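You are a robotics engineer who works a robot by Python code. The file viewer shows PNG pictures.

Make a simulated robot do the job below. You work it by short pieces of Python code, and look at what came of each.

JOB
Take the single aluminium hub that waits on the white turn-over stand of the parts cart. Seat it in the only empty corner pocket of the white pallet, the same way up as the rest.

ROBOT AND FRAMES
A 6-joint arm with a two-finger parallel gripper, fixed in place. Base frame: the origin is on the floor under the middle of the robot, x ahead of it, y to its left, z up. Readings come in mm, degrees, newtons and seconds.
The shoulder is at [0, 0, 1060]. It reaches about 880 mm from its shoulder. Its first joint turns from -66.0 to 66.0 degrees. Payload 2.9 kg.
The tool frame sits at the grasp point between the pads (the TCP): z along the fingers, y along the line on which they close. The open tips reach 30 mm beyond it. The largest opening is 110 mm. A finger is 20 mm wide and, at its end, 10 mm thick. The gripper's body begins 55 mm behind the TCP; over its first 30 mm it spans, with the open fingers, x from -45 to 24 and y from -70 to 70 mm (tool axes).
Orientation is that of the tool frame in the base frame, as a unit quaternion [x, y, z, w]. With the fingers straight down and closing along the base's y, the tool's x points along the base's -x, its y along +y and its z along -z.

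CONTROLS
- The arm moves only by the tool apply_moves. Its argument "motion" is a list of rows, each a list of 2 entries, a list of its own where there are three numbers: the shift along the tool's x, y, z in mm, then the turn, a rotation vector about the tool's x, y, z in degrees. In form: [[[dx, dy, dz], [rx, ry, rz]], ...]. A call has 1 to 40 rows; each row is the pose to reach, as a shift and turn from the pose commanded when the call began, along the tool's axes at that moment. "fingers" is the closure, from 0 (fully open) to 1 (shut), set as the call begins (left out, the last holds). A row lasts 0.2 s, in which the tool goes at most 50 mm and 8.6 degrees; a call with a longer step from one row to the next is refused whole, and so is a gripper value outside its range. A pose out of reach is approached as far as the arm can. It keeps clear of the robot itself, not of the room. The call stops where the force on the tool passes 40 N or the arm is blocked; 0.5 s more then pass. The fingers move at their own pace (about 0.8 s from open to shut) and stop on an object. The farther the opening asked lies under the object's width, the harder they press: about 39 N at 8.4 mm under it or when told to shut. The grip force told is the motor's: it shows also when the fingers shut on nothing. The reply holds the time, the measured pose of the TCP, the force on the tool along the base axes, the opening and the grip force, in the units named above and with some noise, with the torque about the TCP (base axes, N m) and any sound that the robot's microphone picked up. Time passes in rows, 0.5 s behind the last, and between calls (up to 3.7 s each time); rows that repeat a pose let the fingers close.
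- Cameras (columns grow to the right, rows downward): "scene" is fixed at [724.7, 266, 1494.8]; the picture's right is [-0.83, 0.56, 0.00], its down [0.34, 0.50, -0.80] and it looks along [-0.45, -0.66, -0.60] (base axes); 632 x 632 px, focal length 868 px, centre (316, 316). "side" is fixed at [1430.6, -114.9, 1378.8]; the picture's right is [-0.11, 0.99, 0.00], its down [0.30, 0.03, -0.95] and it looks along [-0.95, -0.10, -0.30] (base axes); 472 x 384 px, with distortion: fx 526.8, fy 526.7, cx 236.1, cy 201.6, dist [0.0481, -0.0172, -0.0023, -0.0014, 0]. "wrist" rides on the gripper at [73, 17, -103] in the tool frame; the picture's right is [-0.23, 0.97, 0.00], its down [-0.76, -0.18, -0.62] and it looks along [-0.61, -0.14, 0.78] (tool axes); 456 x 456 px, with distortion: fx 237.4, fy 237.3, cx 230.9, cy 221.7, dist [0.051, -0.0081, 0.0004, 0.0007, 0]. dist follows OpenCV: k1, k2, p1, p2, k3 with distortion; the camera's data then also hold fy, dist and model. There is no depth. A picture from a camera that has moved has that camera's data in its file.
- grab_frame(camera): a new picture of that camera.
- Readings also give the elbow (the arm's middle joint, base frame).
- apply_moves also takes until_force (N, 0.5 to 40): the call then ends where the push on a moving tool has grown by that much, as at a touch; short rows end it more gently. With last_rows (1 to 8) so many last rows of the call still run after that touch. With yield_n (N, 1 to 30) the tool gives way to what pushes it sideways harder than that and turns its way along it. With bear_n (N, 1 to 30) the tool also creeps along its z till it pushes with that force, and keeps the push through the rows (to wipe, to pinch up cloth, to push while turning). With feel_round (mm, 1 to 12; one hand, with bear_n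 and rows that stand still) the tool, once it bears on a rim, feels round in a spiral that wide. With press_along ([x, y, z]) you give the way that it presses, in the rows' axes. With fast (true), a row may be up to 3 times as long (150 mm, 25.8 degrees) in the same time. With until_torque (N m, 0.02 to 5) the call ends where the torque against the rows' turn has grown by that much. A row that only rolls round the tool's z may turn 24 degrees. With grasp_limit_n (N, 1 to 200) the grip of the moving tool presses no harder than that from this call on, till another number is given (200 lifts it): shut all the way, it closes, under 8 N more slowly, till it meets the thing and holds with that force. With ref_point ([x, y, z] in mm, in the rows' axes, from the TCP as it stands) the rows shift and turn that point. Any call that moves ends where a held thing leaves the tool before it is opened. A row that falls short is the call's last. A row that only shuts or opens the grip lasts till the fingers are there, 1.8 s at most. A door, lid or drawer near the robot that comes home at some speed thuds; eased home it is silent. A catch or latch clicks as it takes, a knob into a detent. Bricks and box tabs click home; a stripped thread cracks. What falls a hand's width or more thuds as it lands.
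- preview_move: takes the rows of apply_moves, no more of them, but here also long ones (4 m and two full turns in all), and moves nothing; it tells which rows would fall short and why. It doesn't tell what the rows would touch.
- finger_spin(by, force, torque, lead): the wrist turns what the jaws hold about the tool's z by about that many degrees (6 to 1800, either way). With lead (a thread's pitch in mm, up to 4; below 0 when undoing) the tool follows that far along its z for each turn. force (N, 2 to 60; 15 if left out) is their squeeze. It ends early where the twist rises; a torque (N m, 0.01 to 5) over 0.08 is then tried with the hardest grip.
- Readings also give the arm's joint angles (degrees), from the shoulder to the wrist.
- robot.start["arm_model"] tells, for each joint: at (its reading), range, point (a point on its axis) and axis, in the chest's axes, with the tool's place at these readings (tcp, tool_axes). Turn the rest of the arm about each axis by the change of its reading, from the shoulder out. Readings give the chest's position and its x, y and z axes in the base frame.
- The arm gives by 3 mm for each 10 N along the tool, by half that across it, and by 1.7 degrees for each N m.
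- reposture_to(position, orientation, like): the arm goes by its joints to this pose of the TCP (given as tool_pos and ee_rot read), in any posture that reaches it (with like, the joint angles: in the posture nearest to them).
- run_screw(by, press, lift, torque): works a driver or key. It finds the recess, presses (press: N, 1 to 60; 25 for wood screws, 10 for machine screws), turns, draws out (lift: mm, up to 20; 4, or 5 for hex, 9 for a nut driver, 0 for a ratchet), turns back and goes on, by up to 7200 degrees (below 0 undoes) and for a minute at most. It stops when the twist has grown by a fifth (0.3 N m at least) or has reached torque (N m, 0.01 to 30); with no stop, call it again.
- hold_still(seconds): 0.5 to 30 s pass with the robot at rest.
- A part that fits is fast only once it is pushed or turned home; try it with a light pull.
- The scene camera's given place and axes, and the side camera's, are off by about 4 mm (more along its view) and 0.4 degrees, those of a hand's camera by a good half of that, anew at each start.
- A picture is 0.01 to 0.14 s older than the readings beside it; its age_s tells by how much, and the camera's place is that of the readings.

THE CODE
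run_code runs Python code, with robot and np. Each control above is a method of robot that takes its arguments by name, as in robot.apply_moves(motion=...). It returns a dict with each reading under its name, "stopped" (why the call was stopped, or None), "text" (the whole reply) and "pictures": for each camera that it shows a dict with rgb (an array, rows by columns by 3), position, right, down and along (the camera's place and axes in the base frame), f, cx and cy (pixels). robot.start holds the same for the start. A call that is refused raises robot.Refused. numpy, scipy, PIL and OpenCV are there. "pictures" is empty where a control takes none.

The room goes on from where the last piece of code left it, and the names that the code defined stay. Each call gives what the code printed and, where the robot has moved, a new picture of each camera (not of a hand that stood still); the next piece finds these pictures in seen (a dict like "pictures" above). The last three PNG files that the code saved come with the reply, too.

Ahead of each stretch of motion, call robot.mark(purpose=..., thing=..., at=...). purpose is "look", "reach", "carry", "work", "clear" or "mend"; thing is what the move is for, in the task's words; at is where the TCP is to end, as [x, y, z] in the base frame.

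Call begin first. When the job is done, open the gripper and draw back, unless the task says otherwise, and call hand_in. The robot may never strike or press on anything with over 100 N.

Request:
begin()

```text
The code runs in /workdir/runs/start0.
t: 0.0
tool_pos: [420.1, -183.1, 1218.4]
ee_rot: [0.0, 1.0, 0.0, -0.001]
ft_force: [0.7, 0.3, -0.6]
ft_torque: [-0.03, 0.0, 0.03]
width: 110.0
finger_force: 0.1
joint angles: [23.6, 18.7, 0.0, 72.8, -0.1, 88.5, -23.4]
elbow: [132.8, -57.9, 1398.1]
chest position: [0.4, -0.0, 1059.2]
chest axes: [[1.0, 0.0004, 0.0], [-0.0004, 1.0, 0.0], [0.0, 0.0, 1.0]]
at 0 s; pictures: scene, wrist, side
```

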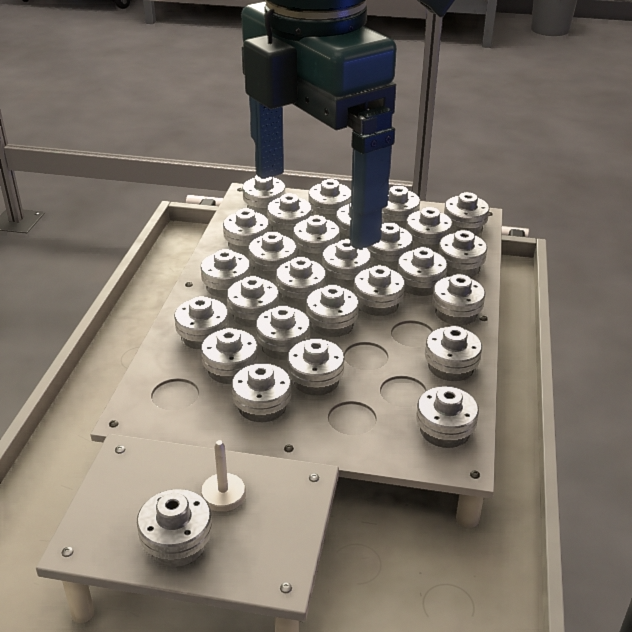

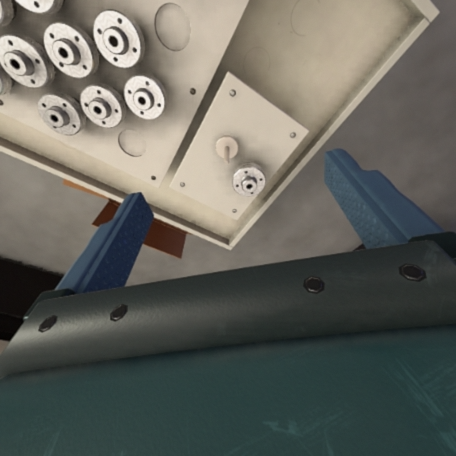

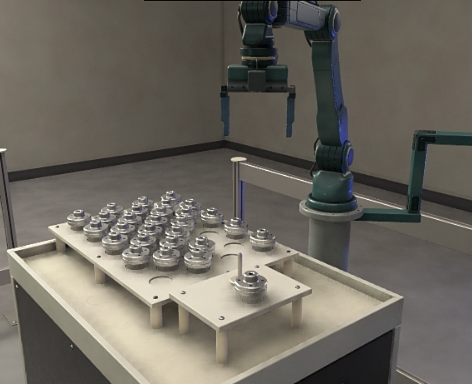

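```python
from PIL import Image
import cv2
S=robot.start
print({k:v for k,v in S.items() if k not in('pictures',)})
P=S['pictures']
for k,v in P.items():
    print(k,{a:b for a,b in v.items() if a!='rgb'})
def crop(p,box,s,name):
    im=Image.fromarray(p['rgb']).crop(box); im=im.resize((int(im.width*s),int(im.height*s)),Image.LANCZOS); im.save(name)
crop(P['scene'],(110,420,290,600),5,'a.png')
crop(P['scene'],(130,290,400,470),4,'b.png')
crop(P['side'],(110,210,320,340),5,'c.png')
```

```text
{'stopped': None, 'text': 't: 0.0\ntool_pos: [420.1, -183.1, 1218.4]\nee_rot: [0.0, 1.0, 0.0, -0.001]\nft_force: [0.7, 0.3, -0.6]\nft_torque: [-0.03, 0.0, 0.03]\nwidth: 110.0\nfinger_force: 0.1\njoint angles: [23.6, 18.7, 0.0, 72.8, -0.1, 88.5, -23.4]\nelbow: [132.8, -57.9, 1398.1]\nchest position: [0.4, -0.0, 1059.2]\nchest axes: [[1.0, 0.0004, 0.0], [-0.0004, 1.0, 0.0], [0.0, 0.0, 1.0]]', 't': 0.0, 'tool_pos': [420.1, -183.1, 1218.4], 'ee_rot': [0.0, 1.0, 0.0, -0.001], 'ft_force': [0.7, 0.3, -0.6], 'ft_torque': [-0.03, 0.0, 0.03], 'width': 110.0, 'finger_force': 0.1, 'joint angles': [23.6, 18.7, 0.0, 72.8, -0.1, 88.5, -23.4], 'elbow': [132.8, -57.9, 1398.1], 'chest position': [0.4, -0.0, 1059.2], 'chest axes': [[1.0, 0.0004, 0.0], [-0.0004, 1.0, 0.0], [0.0, 0.0, 1.0]], 'arm_model': {'at': [23.56, 18.68, 0.0, 72.81, -0.13, 88.51, -23.45], 'range': [[-64.0, 64.0], [-84.0, 118.0], [0.0, 0.0], [2.0, 147.0], [-84.0, 84.0], [-115.0, 115.0], [-172.0, 172.0]], 'point': [[0.0, 0.0, -119.0], [0.0, 0.0, 0.0], [32.3, -14.1, 104.4], [133.1, -58.0, 338.5], [364.9, -159.1, 361.1], [420.5, -183.2, 359.5], [420.5, -183.2, 293.5]], 'axis': [[0.0, 0.0, -1.0], [0.3996, 0.9167, 0.0], [0.0, 0.0, 0.0], [0.3996, 0.9167, 0.0], [-0.0238, 0.0104, -0.9997], [0.3975, 0.9176, 0.0001], [0.0, 0.0001, -1.0]], 'slides':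 [False, False, False, False, False, False, False], 'tcp': [420.5, -183.1, 158.5], 'tool_axes': [[-1.0, -0.0004, 0.0], [-0.0004, 1.0, 0.0001], [0.0, 0.0001, -1.0]]}}
scene {'position': array([ 724.7,  266. , 1494.8]), 'right': array([-0.8289,  0.5595,  0.    ]), 'down': array([ 0.335 ,  0.4963, -0.801 ]), 'along': array([-0.4481, -0.6639, -0.5987]), 'f': 868.2, 'cx': 316.0, 'cy': 316.0, 'age_s': 0.096}
wrist {'position': array([ 346.7, -166.7, 1322.7]), 'right': array([0.2278, 0.9737, 0.0024]), 'down': array([ 0.7608, -0.1796,  0.6235]), 'along': array([ 0.6075, -0.1403, -0.7818]), 'f': 237.4, 'cx': 230.9, 'cy': 221.7, 'fy': 237.3, 'dist': array([ 0.051 , -0.0081,  0.0004,  0.0007,  0.    ]), 'model': 'radial', 'age_s': 0.039}
side {'position': array([1430.6, -114.9, 1378.8]), 'right': array([-0.1076,  0.9942,  0.    ]), 'down': array([ 0.3019,  0.0327, -0.9528]), 'along': array([-0.9472, -0.1025, -0.3037]), 'f': 526.8, 'cx': 236.1, 'cy': 201.6, 'fy': 526.7, 'dist': array([ 0.0481, -0.0172, -0.0023, -0.0014,  0.    ]), 'model': 'radial', 'age_s': 0.072}
at 0 s; pictures: a.png, b.png, c.png
```

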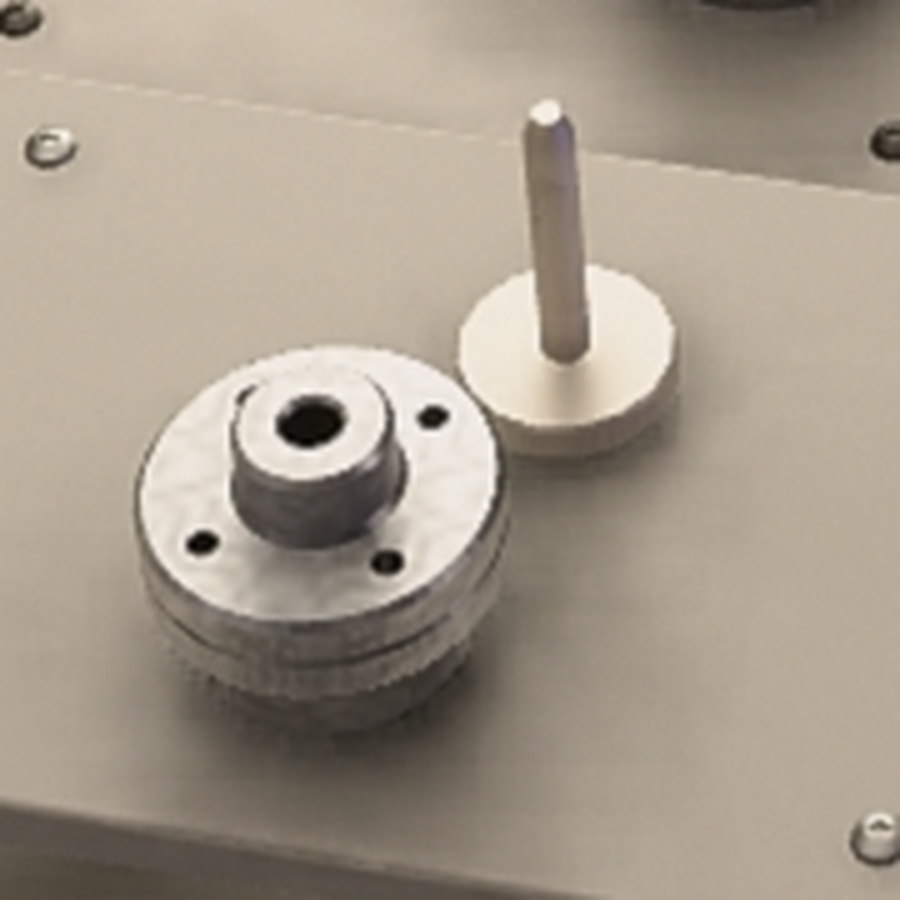

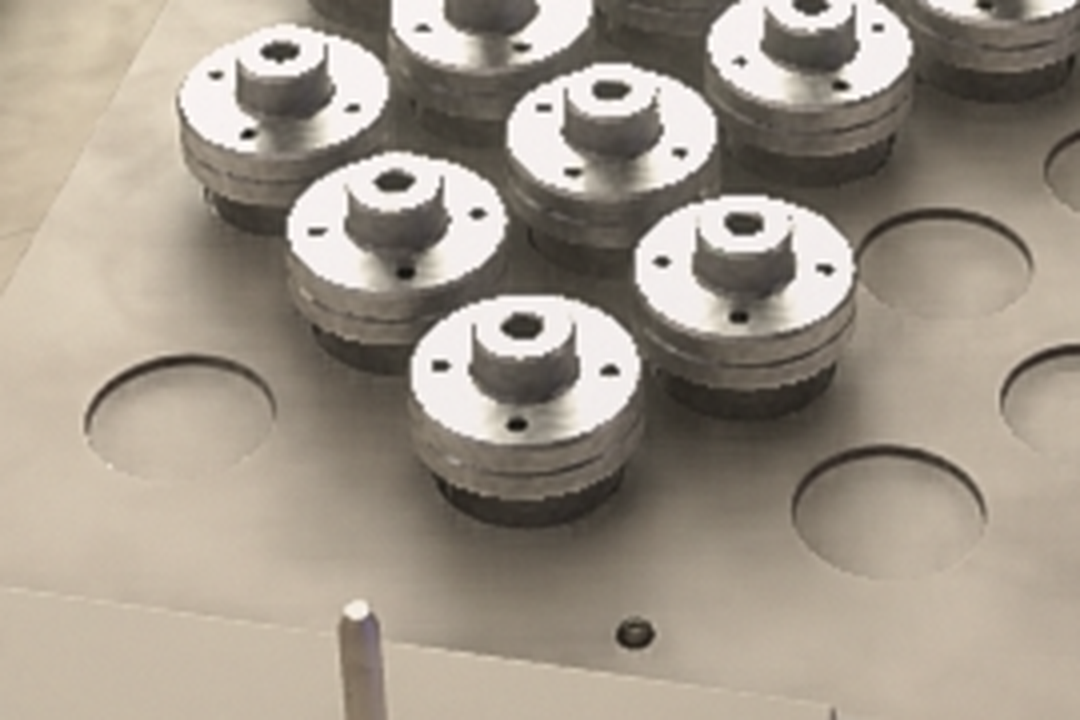

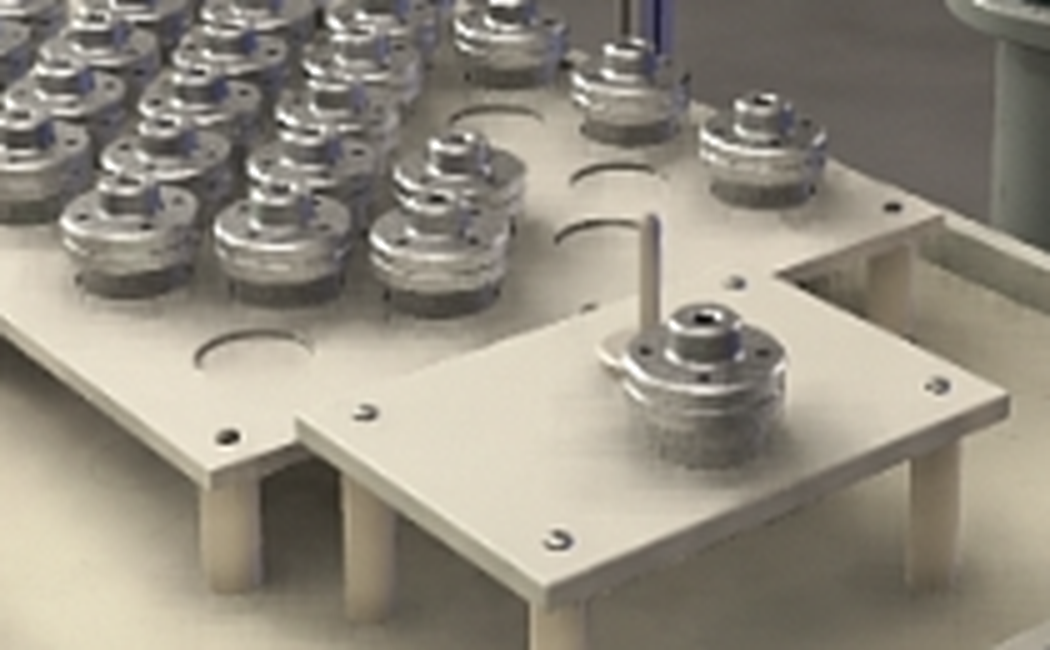

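```python
def avg(cam,n=8):
    fr=[robot.grab_frame(camera=cam) for _ in range(n)]
    ps=[f['pictures'][cam] for f in fr]
    p=dict(ps[-1]); p['rgbf']=np.mean([q['rgb'].astype(float) for q in ps],0); p['rgb']=p['rgbf'].round().clip(0,255).astype(np.uint8)
    for k in('position','right','down','along'): p[k]=np.mean([q[k] for q in ps],0)
    return p
A0={c:avg(c) for c in('scene','side','wrist')}
print({k:v for k,v in A0['wrist'].items() if not k.startswith('rgb')})
crop(A0['scene'],(20,400,360,632),4,'a.png')
crop(A0['wrist'],(100,50,330,260),5,'b.png')
crop(A0['side'],(130,230,320,340),7,'c.png')
```

```text
{'position': array([ 346.7, -166.7, 1322.7]), 'right': array([0.2278, 0.9737, 0.0024]), 'down': array([ 0.7608, -0.1796,  0.6235]), 'along': array([ 0.6075, -0.1403, -0.7818]), 'f': 237.4, 'cx': 230.9, 'cy': 221.7, 'fy': 237.3, 'dist': array([ 0.051 , -0.0081,  0.0004,  0.0007,  0.    ]), 'model': 'radial', 'age_s': 0.039}
at 0 s; pictures: a.png, b.png, c.png
```

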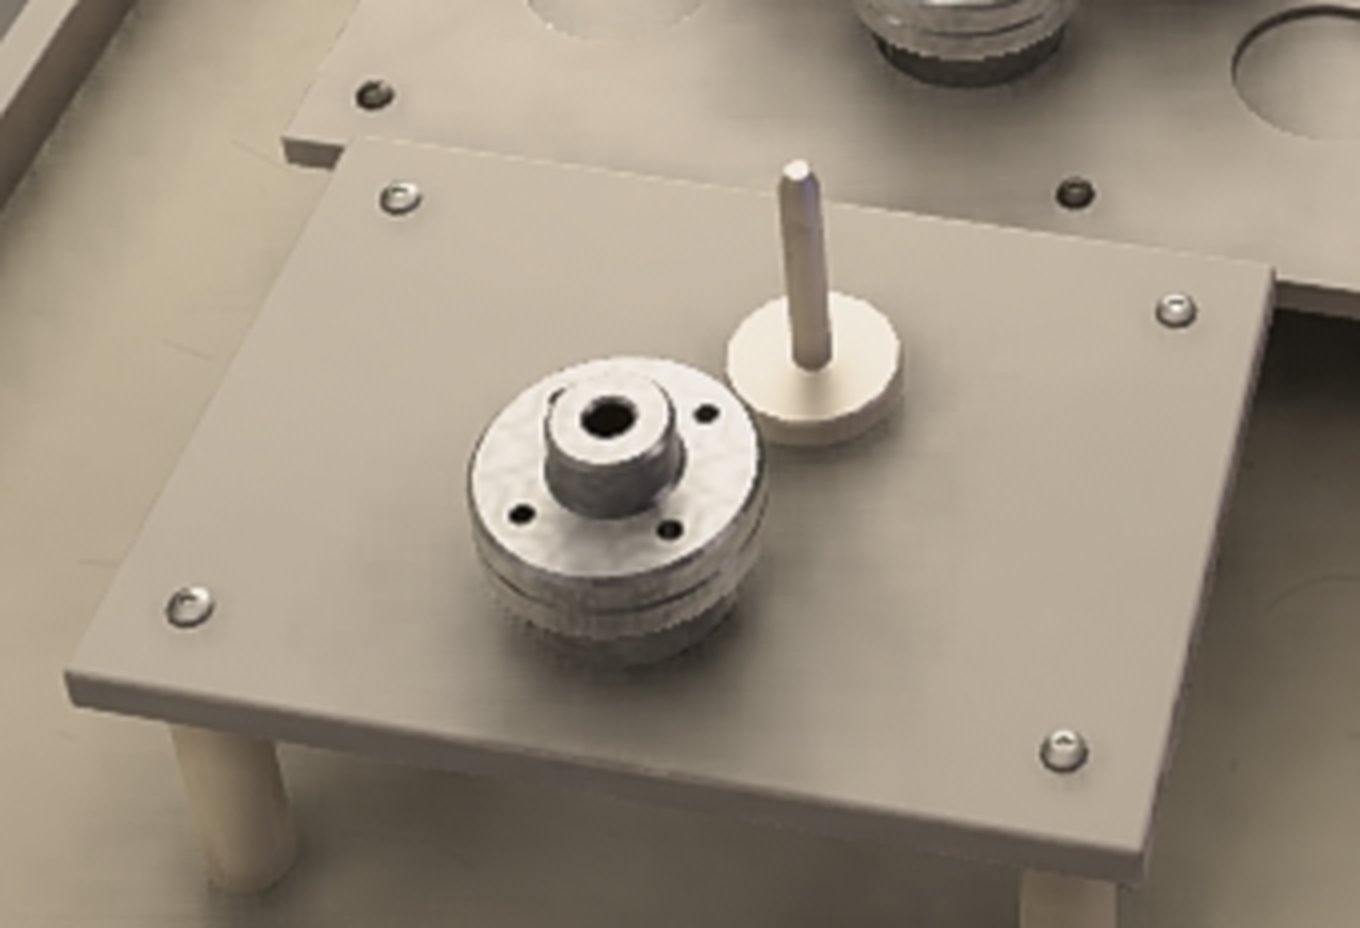

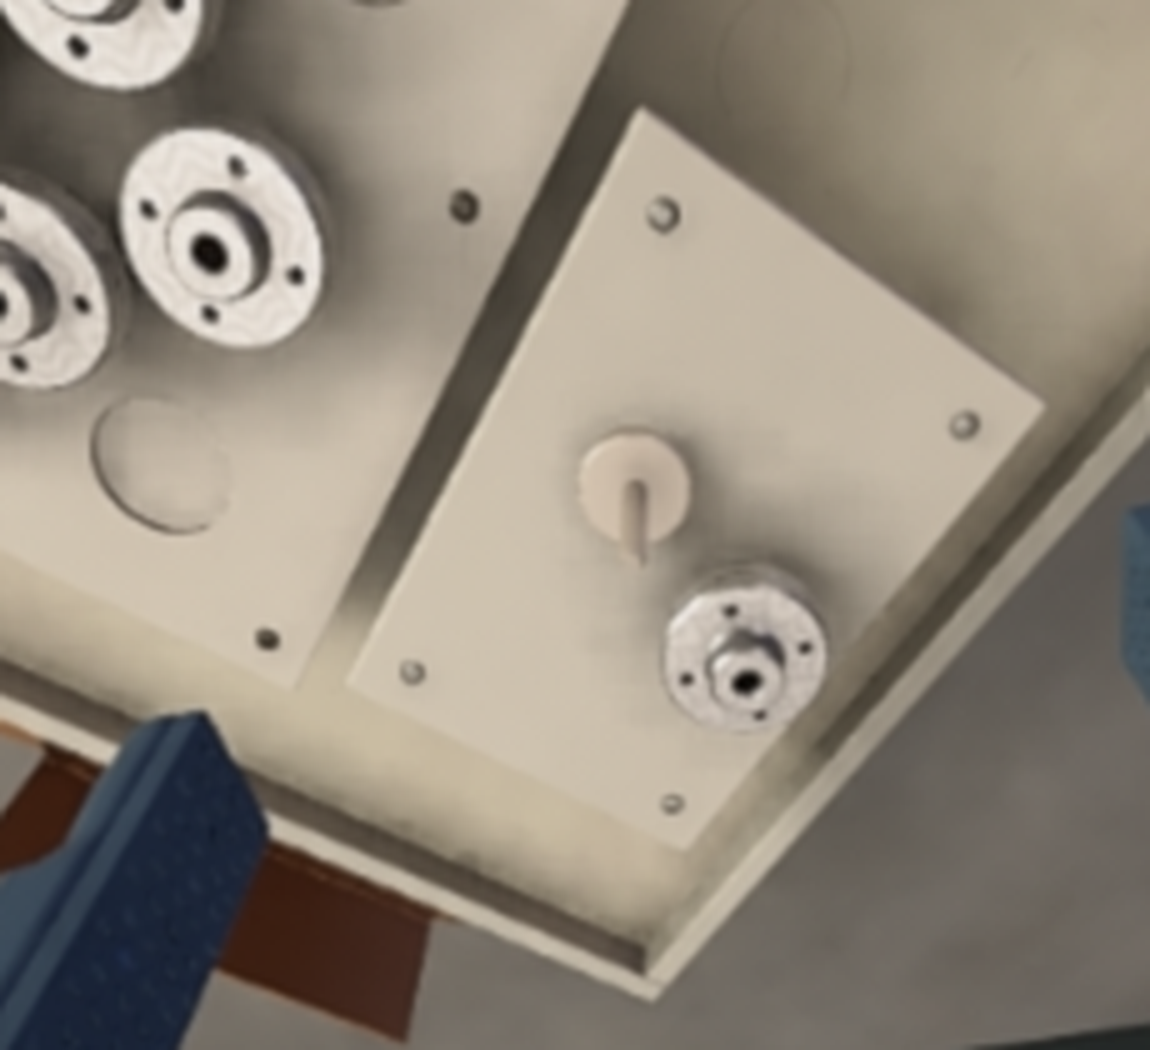

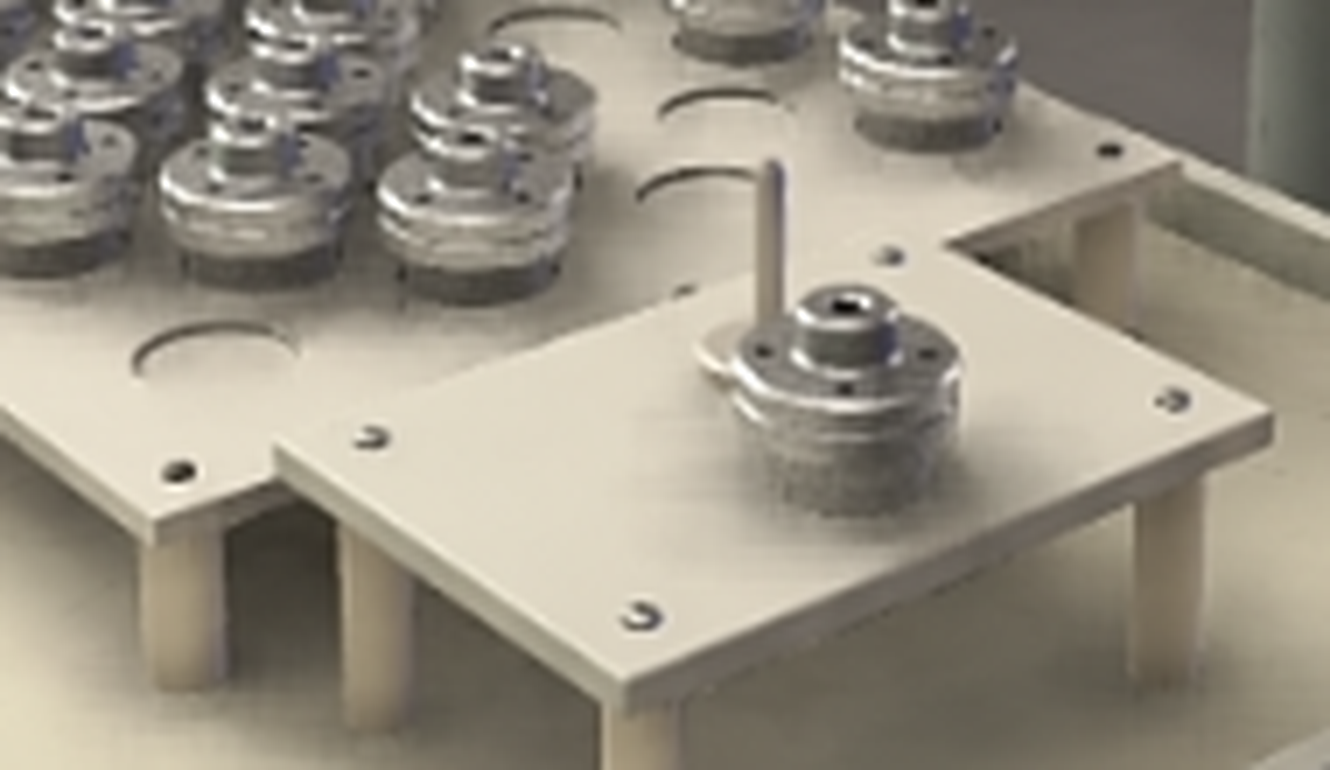

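```python
from scipy.spatial.transform import Rotation as Rot
from scipy.optimize import least_squares
def cam(p):
    R=np.array([p['right'],p['down'],p['along']],float)
    U,_,Vt=np.linalg.svd(R); R=U@Vt
    return dict(R=R,c=np.array(p['position'],float),fx=p['f'],fy=p.get('fy',p['f']),cx=p['cx'],cy=p['cy'],d=np.array(p.get('dist',np.zeros(5)),float))
def proj(C,X):
    X=np.atleast_2d(X); q=(X-C['c'])@C['R'].T
    x=q[:,0]/q[:,2]; y=q[:,1]/q[:,2]; k1,k2,p1,p2,k3=C['d']; r2=x*x+y*y
    f=1+k1*r2+k2*r2**2+k3*r2**3
    xd=x*f+2*p1*x*y+p2*(r2+2*x*x); yd=y*f+p1*(r2+2*y*y)+2*p2*x*y
    return np.c_[C['fx']*xd+C['cx'],C['fy']*yd+C['cy']]
def ray(C,uv):
    K=np.array([[C['fx'],0,C['cx']],[0,C['fy'],C['cy']],[0,0,1]])
    n=cv2.undistortPointsIter(np.array(uv,float).reshape(-1,1,2),K,C['d'],None,None,(3,50,1e-9)).reshape(-1,2)
    d=np.c_[n,np.ones(len(n))]@C['R']; return d/np.linalg.norm(d,axis=1)[:,None]
def onz(C,uv,z):
    d=ray(C,uv); return C['c']+d*((z-C['c'][2])/d[:,2])[:,None]
def tri(obs):
    M=np.zeros((3,3));b=np.zeros(3)
    for C,uv in obs:
        d=ray(C,uv)[0]; N=np.eye(3)-np.outer(d,d); M+=N;b+=N@C['c']
    return np.linalg.solve(M,b)
C0={k:cam(v) for k,v in A0.items()}
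def cv(d,o,s): return {k:(o[0]+v[0]/s,o[1]+v[1]/s) for k,v in d.items()}
O={'scene':cv(dict(sA=(400,197),sB=(1176,309),sC=(189,606),sD=(1063,749),p1=(374,95),p2=(1075,192),hub=(608,416),pin=(796,168),cC=(66,670),cD=(1143,853),cB=(1273,268),cA=(351,137),pc=(284,137),h1=(706,413),h2=(669,529),h3=(521,514)),(20,400),4),
'wrist':cv(dict(sA=(412,671),sB=(663,214),sC=(672,803),sD=(964,424),p1=(267,638),p2=(464,206),hub=(746,681),pin=(640,563),cB=(641,106),cD=(1045,406),cA=(347,684),cC=(682,851),n1=(209,254),h1=(731,610),h2=(805,648),h3=(760,715),h4=(686,679)),(100,50),5),
'side':cv(dict(sA=(371,436),sB=(888,256),sC=(641,615),sD=(1172,399),p1=(179,470),p3=(1110,150),hub=(846,305),pin=(771,160),cA=(274,444),cC=(623,686),cD=(1273,411),cB=(944,243),pc=(152,526),n1=(471,138),n2=(252,124),h3=(846,388),h2=(928,354),h4=(764,351)),(130,230),7)}
O['scene'].update(cv(dict(n1=(522,326),n2=(394,180)),(130,290),4))
O['scene']['p3']=(475.5,474.5)
names=sorted(set(k for o in O.values() for k in o))
for n in names:
    ob=[(C0[c],O[c][n]) for c in O if n in O[c]]
    if len(ob)>1:
        X=tri(ob); print(n,X.round(1),[np.round(proj(C,X)[0]-uv,1).tolist() for C,uv in ob])
crop(A0['wrist'],(0,0,230,190),5,'a.png')
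crop(A0['scene'],(170,160,520,480),4,'b.png')
crop(A0['side'],(40,180,300,310),5,'c.png')
```

```text
cA [ 554.3 -337.9  910.5] [[1.8, -1.4], [0.8, 0.5], [-0.6, 0.6]]
cB [ 396.3 -175.1  909.1] [[5.7, 3.0], [4.2, 1.7], [-4.7, -0.9]]
cC [ 665.2 -226.8  911. ] [[0.0, -0.8], [0.4, -0.1], [-0.3, 0.2]]
cD [507.3 -68.4 911.6] [[1.3, -0.7], [-0.2, 0.6], [0.1, 0.3]]
h1 [ 538.3 -183.8  946.6] [[0.8, 0.3], [-0.2, 0.4]]
h2 [ 558.1 -160.7  948.6] [[1.2, -0.8], [0.0, 0.5], [0.0, 0.4]]
h3 [ 581.  -180.4  949.1] [[0.8, -1.1], [0.2, 0.3], [-0.1, 0.5]]
h4 [ 559.5 -203.8  948.7] [[0.1, -0.0], [-0.1, -0.0]]
hub [ 558.9 -182.5  961.7] [[1.5, -0.9], [0.2, 0.6], [-0.1, 0.5]]
n1 [ 399.1 -311.1  934.8] [[2.3, -2.2], [1.1, 1.3], [-0.4, 0.8]]
n2 [ 400.9 -377.3  937.9] [[-0.3, -1.4], [0.4, 0.6]]
p1 [ 537.4 -369.   891.3] [[2.2, -2.1], [0.9, 0.7], [-0.5, 0.9]]
p2 [ 410.  -244.8  885.7] [[1.7, 0.5], [-0.5, 1.0]]
p3 [ 289.2 -114.6  894.2] [[-0.3, -1.2], [0.3, 0.4]]
pc [ 564.1 -368.2  890.1] [[-0.1, -0.6], [0.2, 0.2]]
pin [ 501.3 -207.3  977.1] [[1.5, -0.2], [-0.4, 0.8], [0.2, 0.3]]
sA [ 553.4 -310.6  913.3] [[1.9, -1.8], [0.5, 0.6], [-0.2, 0.9]]
sB [ 422.6 -180.6  912.7] [[2.6, -1.7], [0.2, 1.5], [-0.2, 0.7]]
sC [ 638.  -225.7  913.6] [[1.3, -1.2], [0.2, 0.4], [-0.1, 0.6]]
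sD [507.1 -95.8 913.2] [[2.4, -1.1], [-0.4, 1.1], [0.2, 0.5]]
at 0 s; pictures: a.png, b.png, c.png
```

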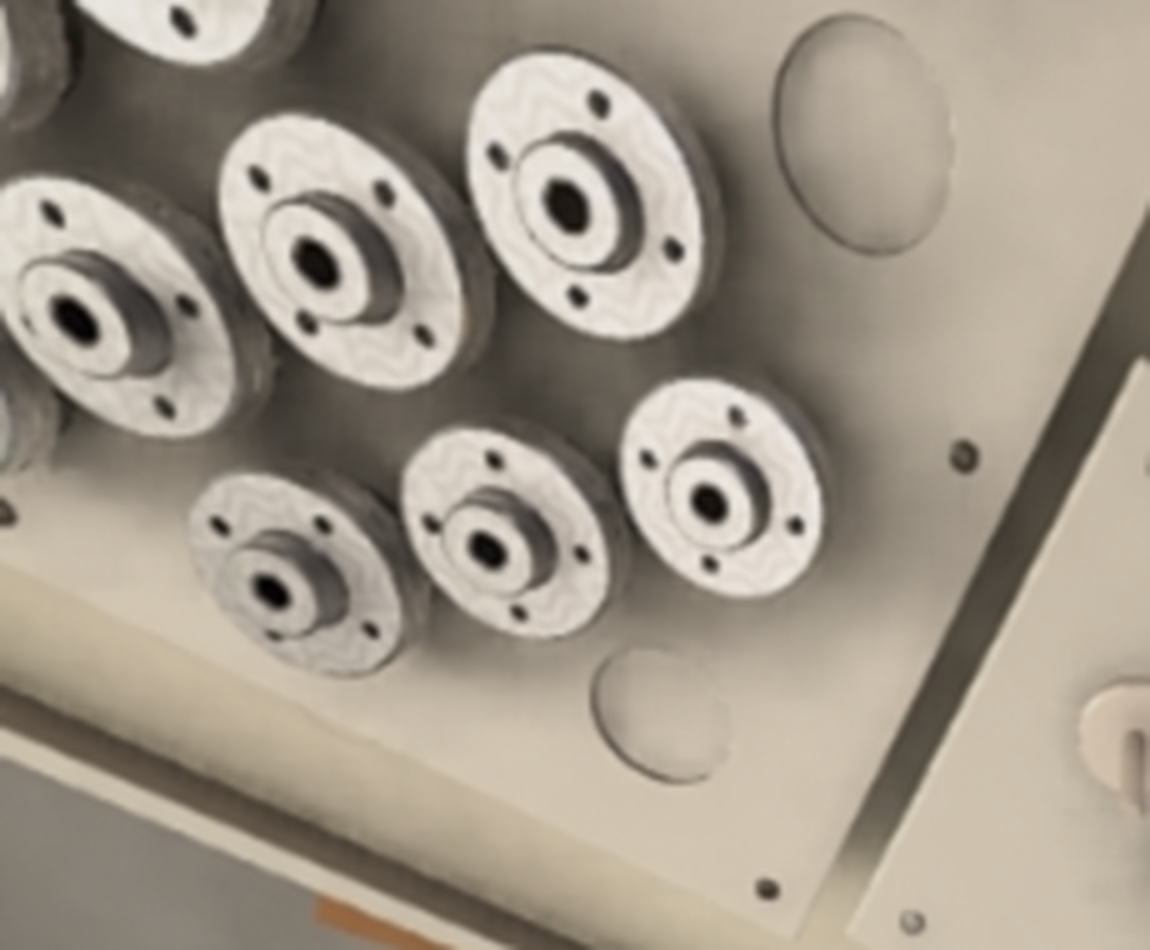

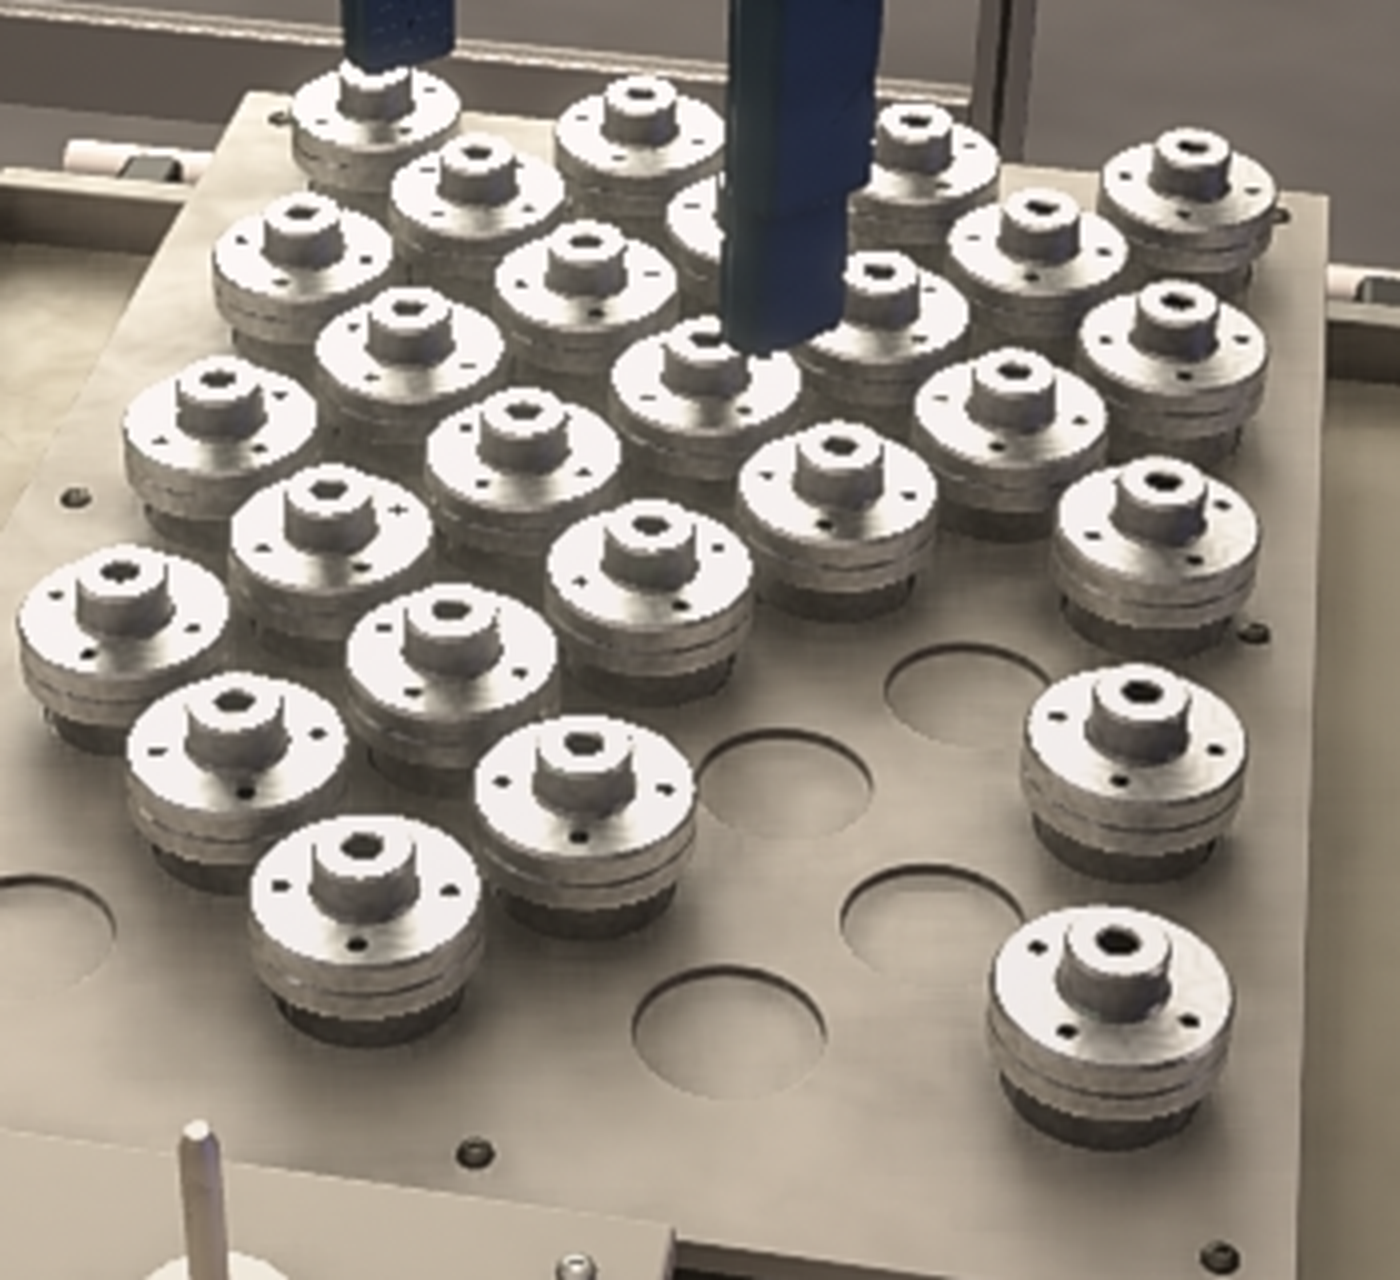

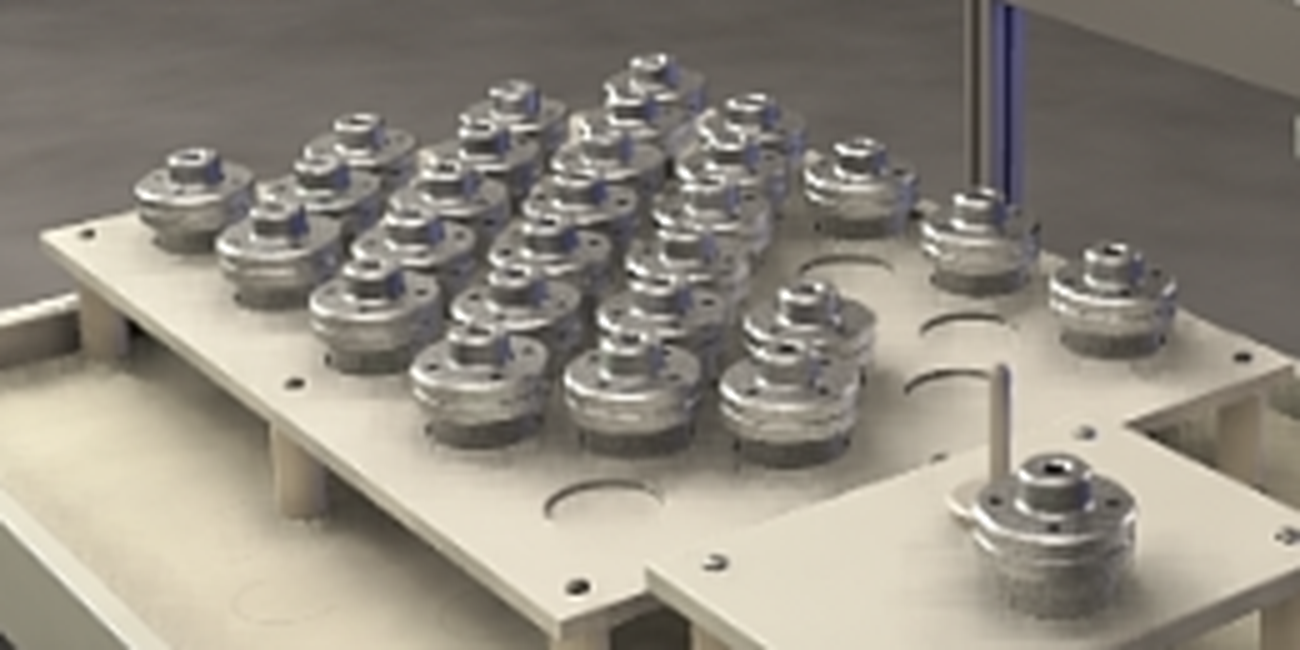

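```python
O['scene'].update(cv(dict(n1=(362,846),n2=(235,700),n3=(120,571),n4=(583,743),n5=(450,610),n6=(329,489),n7=(218,379),n8=(299,213),nR1=(1118,940),nR2=(1141,691),nR3=(1163,481),nR5=(1192,146),nf2=(640,94),nf3=(914,121),p4=(76,497),p5=(280,118),p3=(1219,1256)),(170,160),4))
O['wrist'].update(cv(dict(n1=(709,504),n2=(487,551),n3=(271,592),n4=(568,207),n5=(316,263),n6=(76,320)),(0,0),5))
O['side'].update(cv(dict(n1=(787,349),n2=(630,339),n3=(478,329),n4=(808,288),n5=(661,279),n6=(515,271),n7=(371,263),n8=(276,205),nR1=(1112,250),nR2=(979,193),nR3=(859,146),nR5=(653,60),nf2=(357,120),nf3=(511,87),p4=(294,383),p5=(87,233),p3=(1243,357)),(40,180),5))
O['side'].pop('cB',None)
def adj(C,v):
    D=dict(C); D['c']=C['c']+v[:3]@C['R']; D['R']=Rot.from_rotvec(np.radians(v[3:6])).as_matrix()@C['R']; return D
def grp(n):
    if n in('hub','pin','pc'): return n
    return n[0]
names=[n for n in sorted(set(k for o in O.values() for k in o)) if sum(n in O[c] for c in O)>1]
G=sorted(set(map(grp,names))); cams=['scene','side','wrist']
X0={n:tri([(C0[c],O[c][n]) for c in O if n in O[c]]) for n in names}
x0=np.r_[np.zeros(18),[np.mean([X0[n][2] for n in names if grp(n)==g]) for g in G],np.concatenate([X0[n][:2] for n in names])]
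def unpack(x):
    Cs={c:adj(C0[c],x[6*i:6*i+6]) for i,c in enumerate(cams)}
    z=dict(zip(G,x[18:18+len(G)])); xy=x[18+len(G):].reshape(-1,2)
    return Cs,{n:np.r_[xy[i],z[grp(n)]] for i,n in enumerate(names)}
def res(x):
    Cs,X=unpack(x); r=[]
    for c in cams:
        for n in names:
            if n in O[c]: r+=list((proj(Cs[c],X[n])[0]-O[c][n])/0.3)
    sg=np.array([2.5,2.5,4,.25,.25,.25])
    r+=list(x[:6]/sg)+list(x[6:12]/sg)+list(x[12:18]/(sg*.6))
    return np.array(r)
sol=least_squares(res,x0,loss='soft_l1')
C1,X1=unpack(sol.x); print(sol.x[:18].reshape(3,6).round(2), np.sqrt(np.mean(res(sol.x)**2)))
for n in names: print(n,X1[n].round(1))
crop(A0['scene'],(140,365,210,420),14,'a.png')
crop(A0['scene'],(125,478,225,578),10,'b.png')
```

```text
[[-1.41 -0.6  -4.38 -0.23 -0.39  0.21]
 [ 0.09 -2.63  0.31  0.11  0.01  0.11]
 [ 0.01 -1.    2.28 -0.03 -0.04  0.04]] 0.6577352477745132
cA [ 551.9 -337.5  911.3]
cB [ 393.2 -180.4  911.3]
cC [ 661.9 -226.4  911.3]
cD [503.9 -68.4 911.3]
h1 [ 535.3 -182.9  949.4]
h2 [ 555.5 -160.5  949.4]
h3 [ 578.1 -180.2  949.4]
h4 [ 558.3 -203.5  949.4]
hub [ 556.4 -182.3  962.5]
n1 [ 397.2 -310.1  936.7]
n2 [ 394.5 -379.3  936.7]
n3 [ 391.7 -447.9  936.7]
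n4 [ 328.3 -313.3  936.7]
n5 [ 325.3 -381.9  936.7]
n6 [ 323.2 -450.3  936.7]
n7 [ 320.7 -519.2  936.7]
n8 [ 250.1 -591.3  936.7]
nR1 [ 263.4 -178.3  936.7]
nR2 [ 192.6 -249.7  936.7]
nR3 [ 121.2 -321.1  936.7]
nR5 [ -20.9 -465.3  936.7]
nf2 [ 111.8 -597.4  936.7]
nf3 [  45.4 -530.7  936.7]
p1 [ 535.3 -368.2  892.4]
p2 [ 408.  -242.   892.4]
p3 [ 281.  -115.8  892.4]
p4 [ 358.2 -546.1  892.4]
p5 [ 183.3 -722.1  892.4]
pc [ 559.  -370.   888.8]
pin [ 498.5 -207.5  978.7]
sA [ 551.1 -310.1  913.9]
sB [ 420.4 -180.2  913.9]
sC [ 635.5 -225.4  913.9]
sD [504.7 -95.6 913.9]
at 0 s; pictures: a.png, b.png
```

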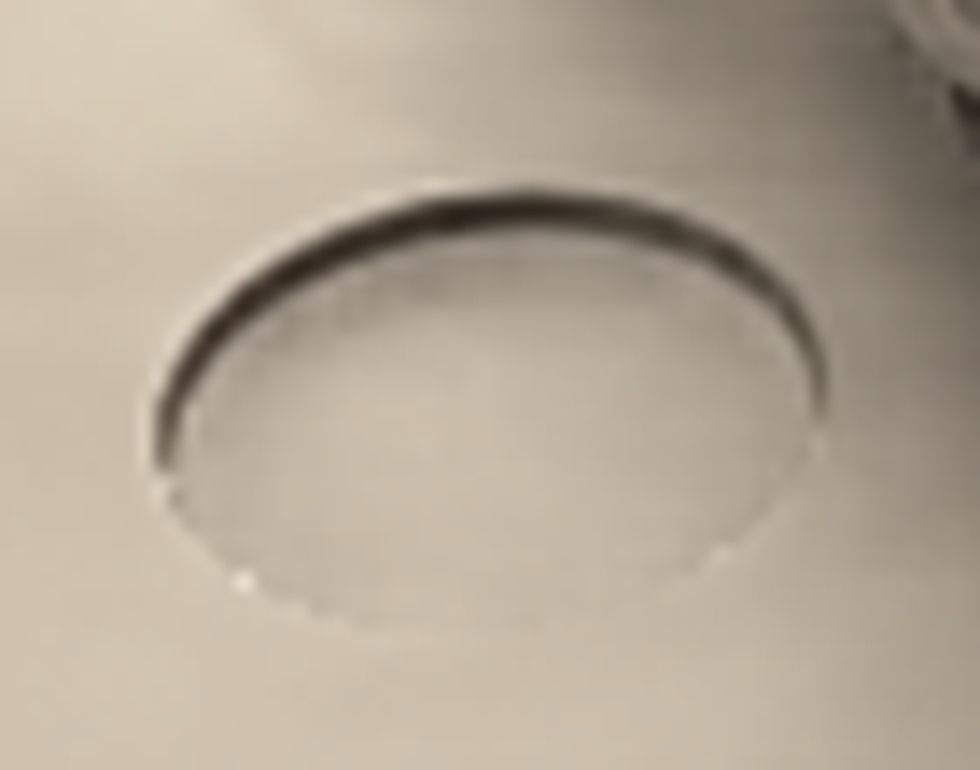

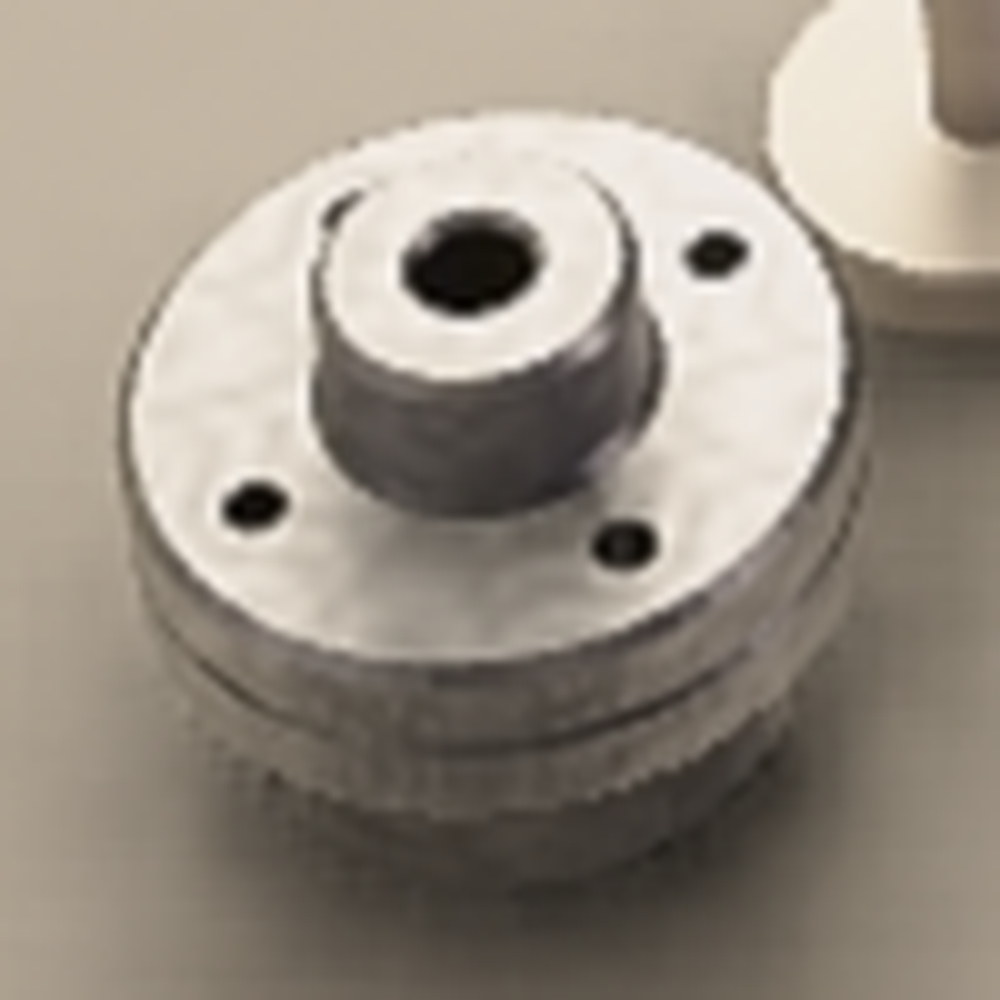

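```python
def fitc(P):
    A=np.c_[2*P[:,:2],np.ones(len(P))]; s=np.linalg.lstsq(A,(P[:,:2]**2).sum(1),rcond=None)[0]
    r=np.sqrt(s[2]+s[0]**2+s[1]**2); return s[:2].round(2),round(r,2),np.std(np.linalg.norm(P[:,:2]-s[:2],axis=1)).round(2)
pk=np.array([(153,440),(180,350),(280,258),(400,203),(520,187),(640,200),(740,243),(805,305),(830,385),(805,470),(720,555),(560,620),(370,628),(245,580),(175,505)])/14+(140,365)
for z in(888,889,890): print(z,fitc(onz(C1['scene'],pk,z)))
print('lattice',X1['n1']+X1['n3']-X1['n5'], X1['n2']*2-X1['n5'])
def circ(c,r,z,n=90):
    t=np.linspace(0,2*np.pi,n); return np.c_[c[0]+r*np.cos(t),c[1]+r*np.sin(t),np.full(n,z)]
def over(p,C,box,s,curves,name):
    im=Image.fromarray(p['rgb']).crop(box); im=np.array(im.resize((int(im.width*s),int(im.height*s)),Image.LANCZOS))
    cols=[(255,0,0),(0,200,0),(0,80,255),(255,0,255),(0,220,220),(255,160,0)]
    for i,cu in enumerate(curves):
        for u in (proj(C,cu)-box[:2])*s: cv2.circle(im,(int(round(u[0])),int(round(u[1]))),1,cols[i%6],-1)
    Image.fromarray(im).save(name)
h=X1['hub']
hubm=lambda h,z0:[circ(h,12.5,z0+51.2),circ(h,30,z0+38),circ(h,30,z0+21),circ(h,24,z0)]
over(A0['scene'],C1['scene'],(125,478,225,578),10,hubm(h,911.3),'a.png')
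over(A0['side'],C1['side'],(222,255,282,315),16,hubm(h,911.3),'b.png')
over(A0['scene'],C1['scene'],(215,345,305,435),11,hubm(X1['n1'],936.7-51.2)+[circ(X1['n1'],25,889)],'c.png')
```

```text
888 (array([ 462.01, -378.56]), np.float64(25.04), np.float64(0.14))
889 (array([ 462.44, -377.5 ]), np.float64(25.0), np.float64(0.14))
890 (array([ 462.88, -376.44]), np.float64(24.96), np.float64(0.14))
lattice [ 463.56679209 -376.06240385  936.67447517] [ 463.65471117 -376.75160814  936.67447517]
at 0 s; pictures: a.png, b.png, c.png
```

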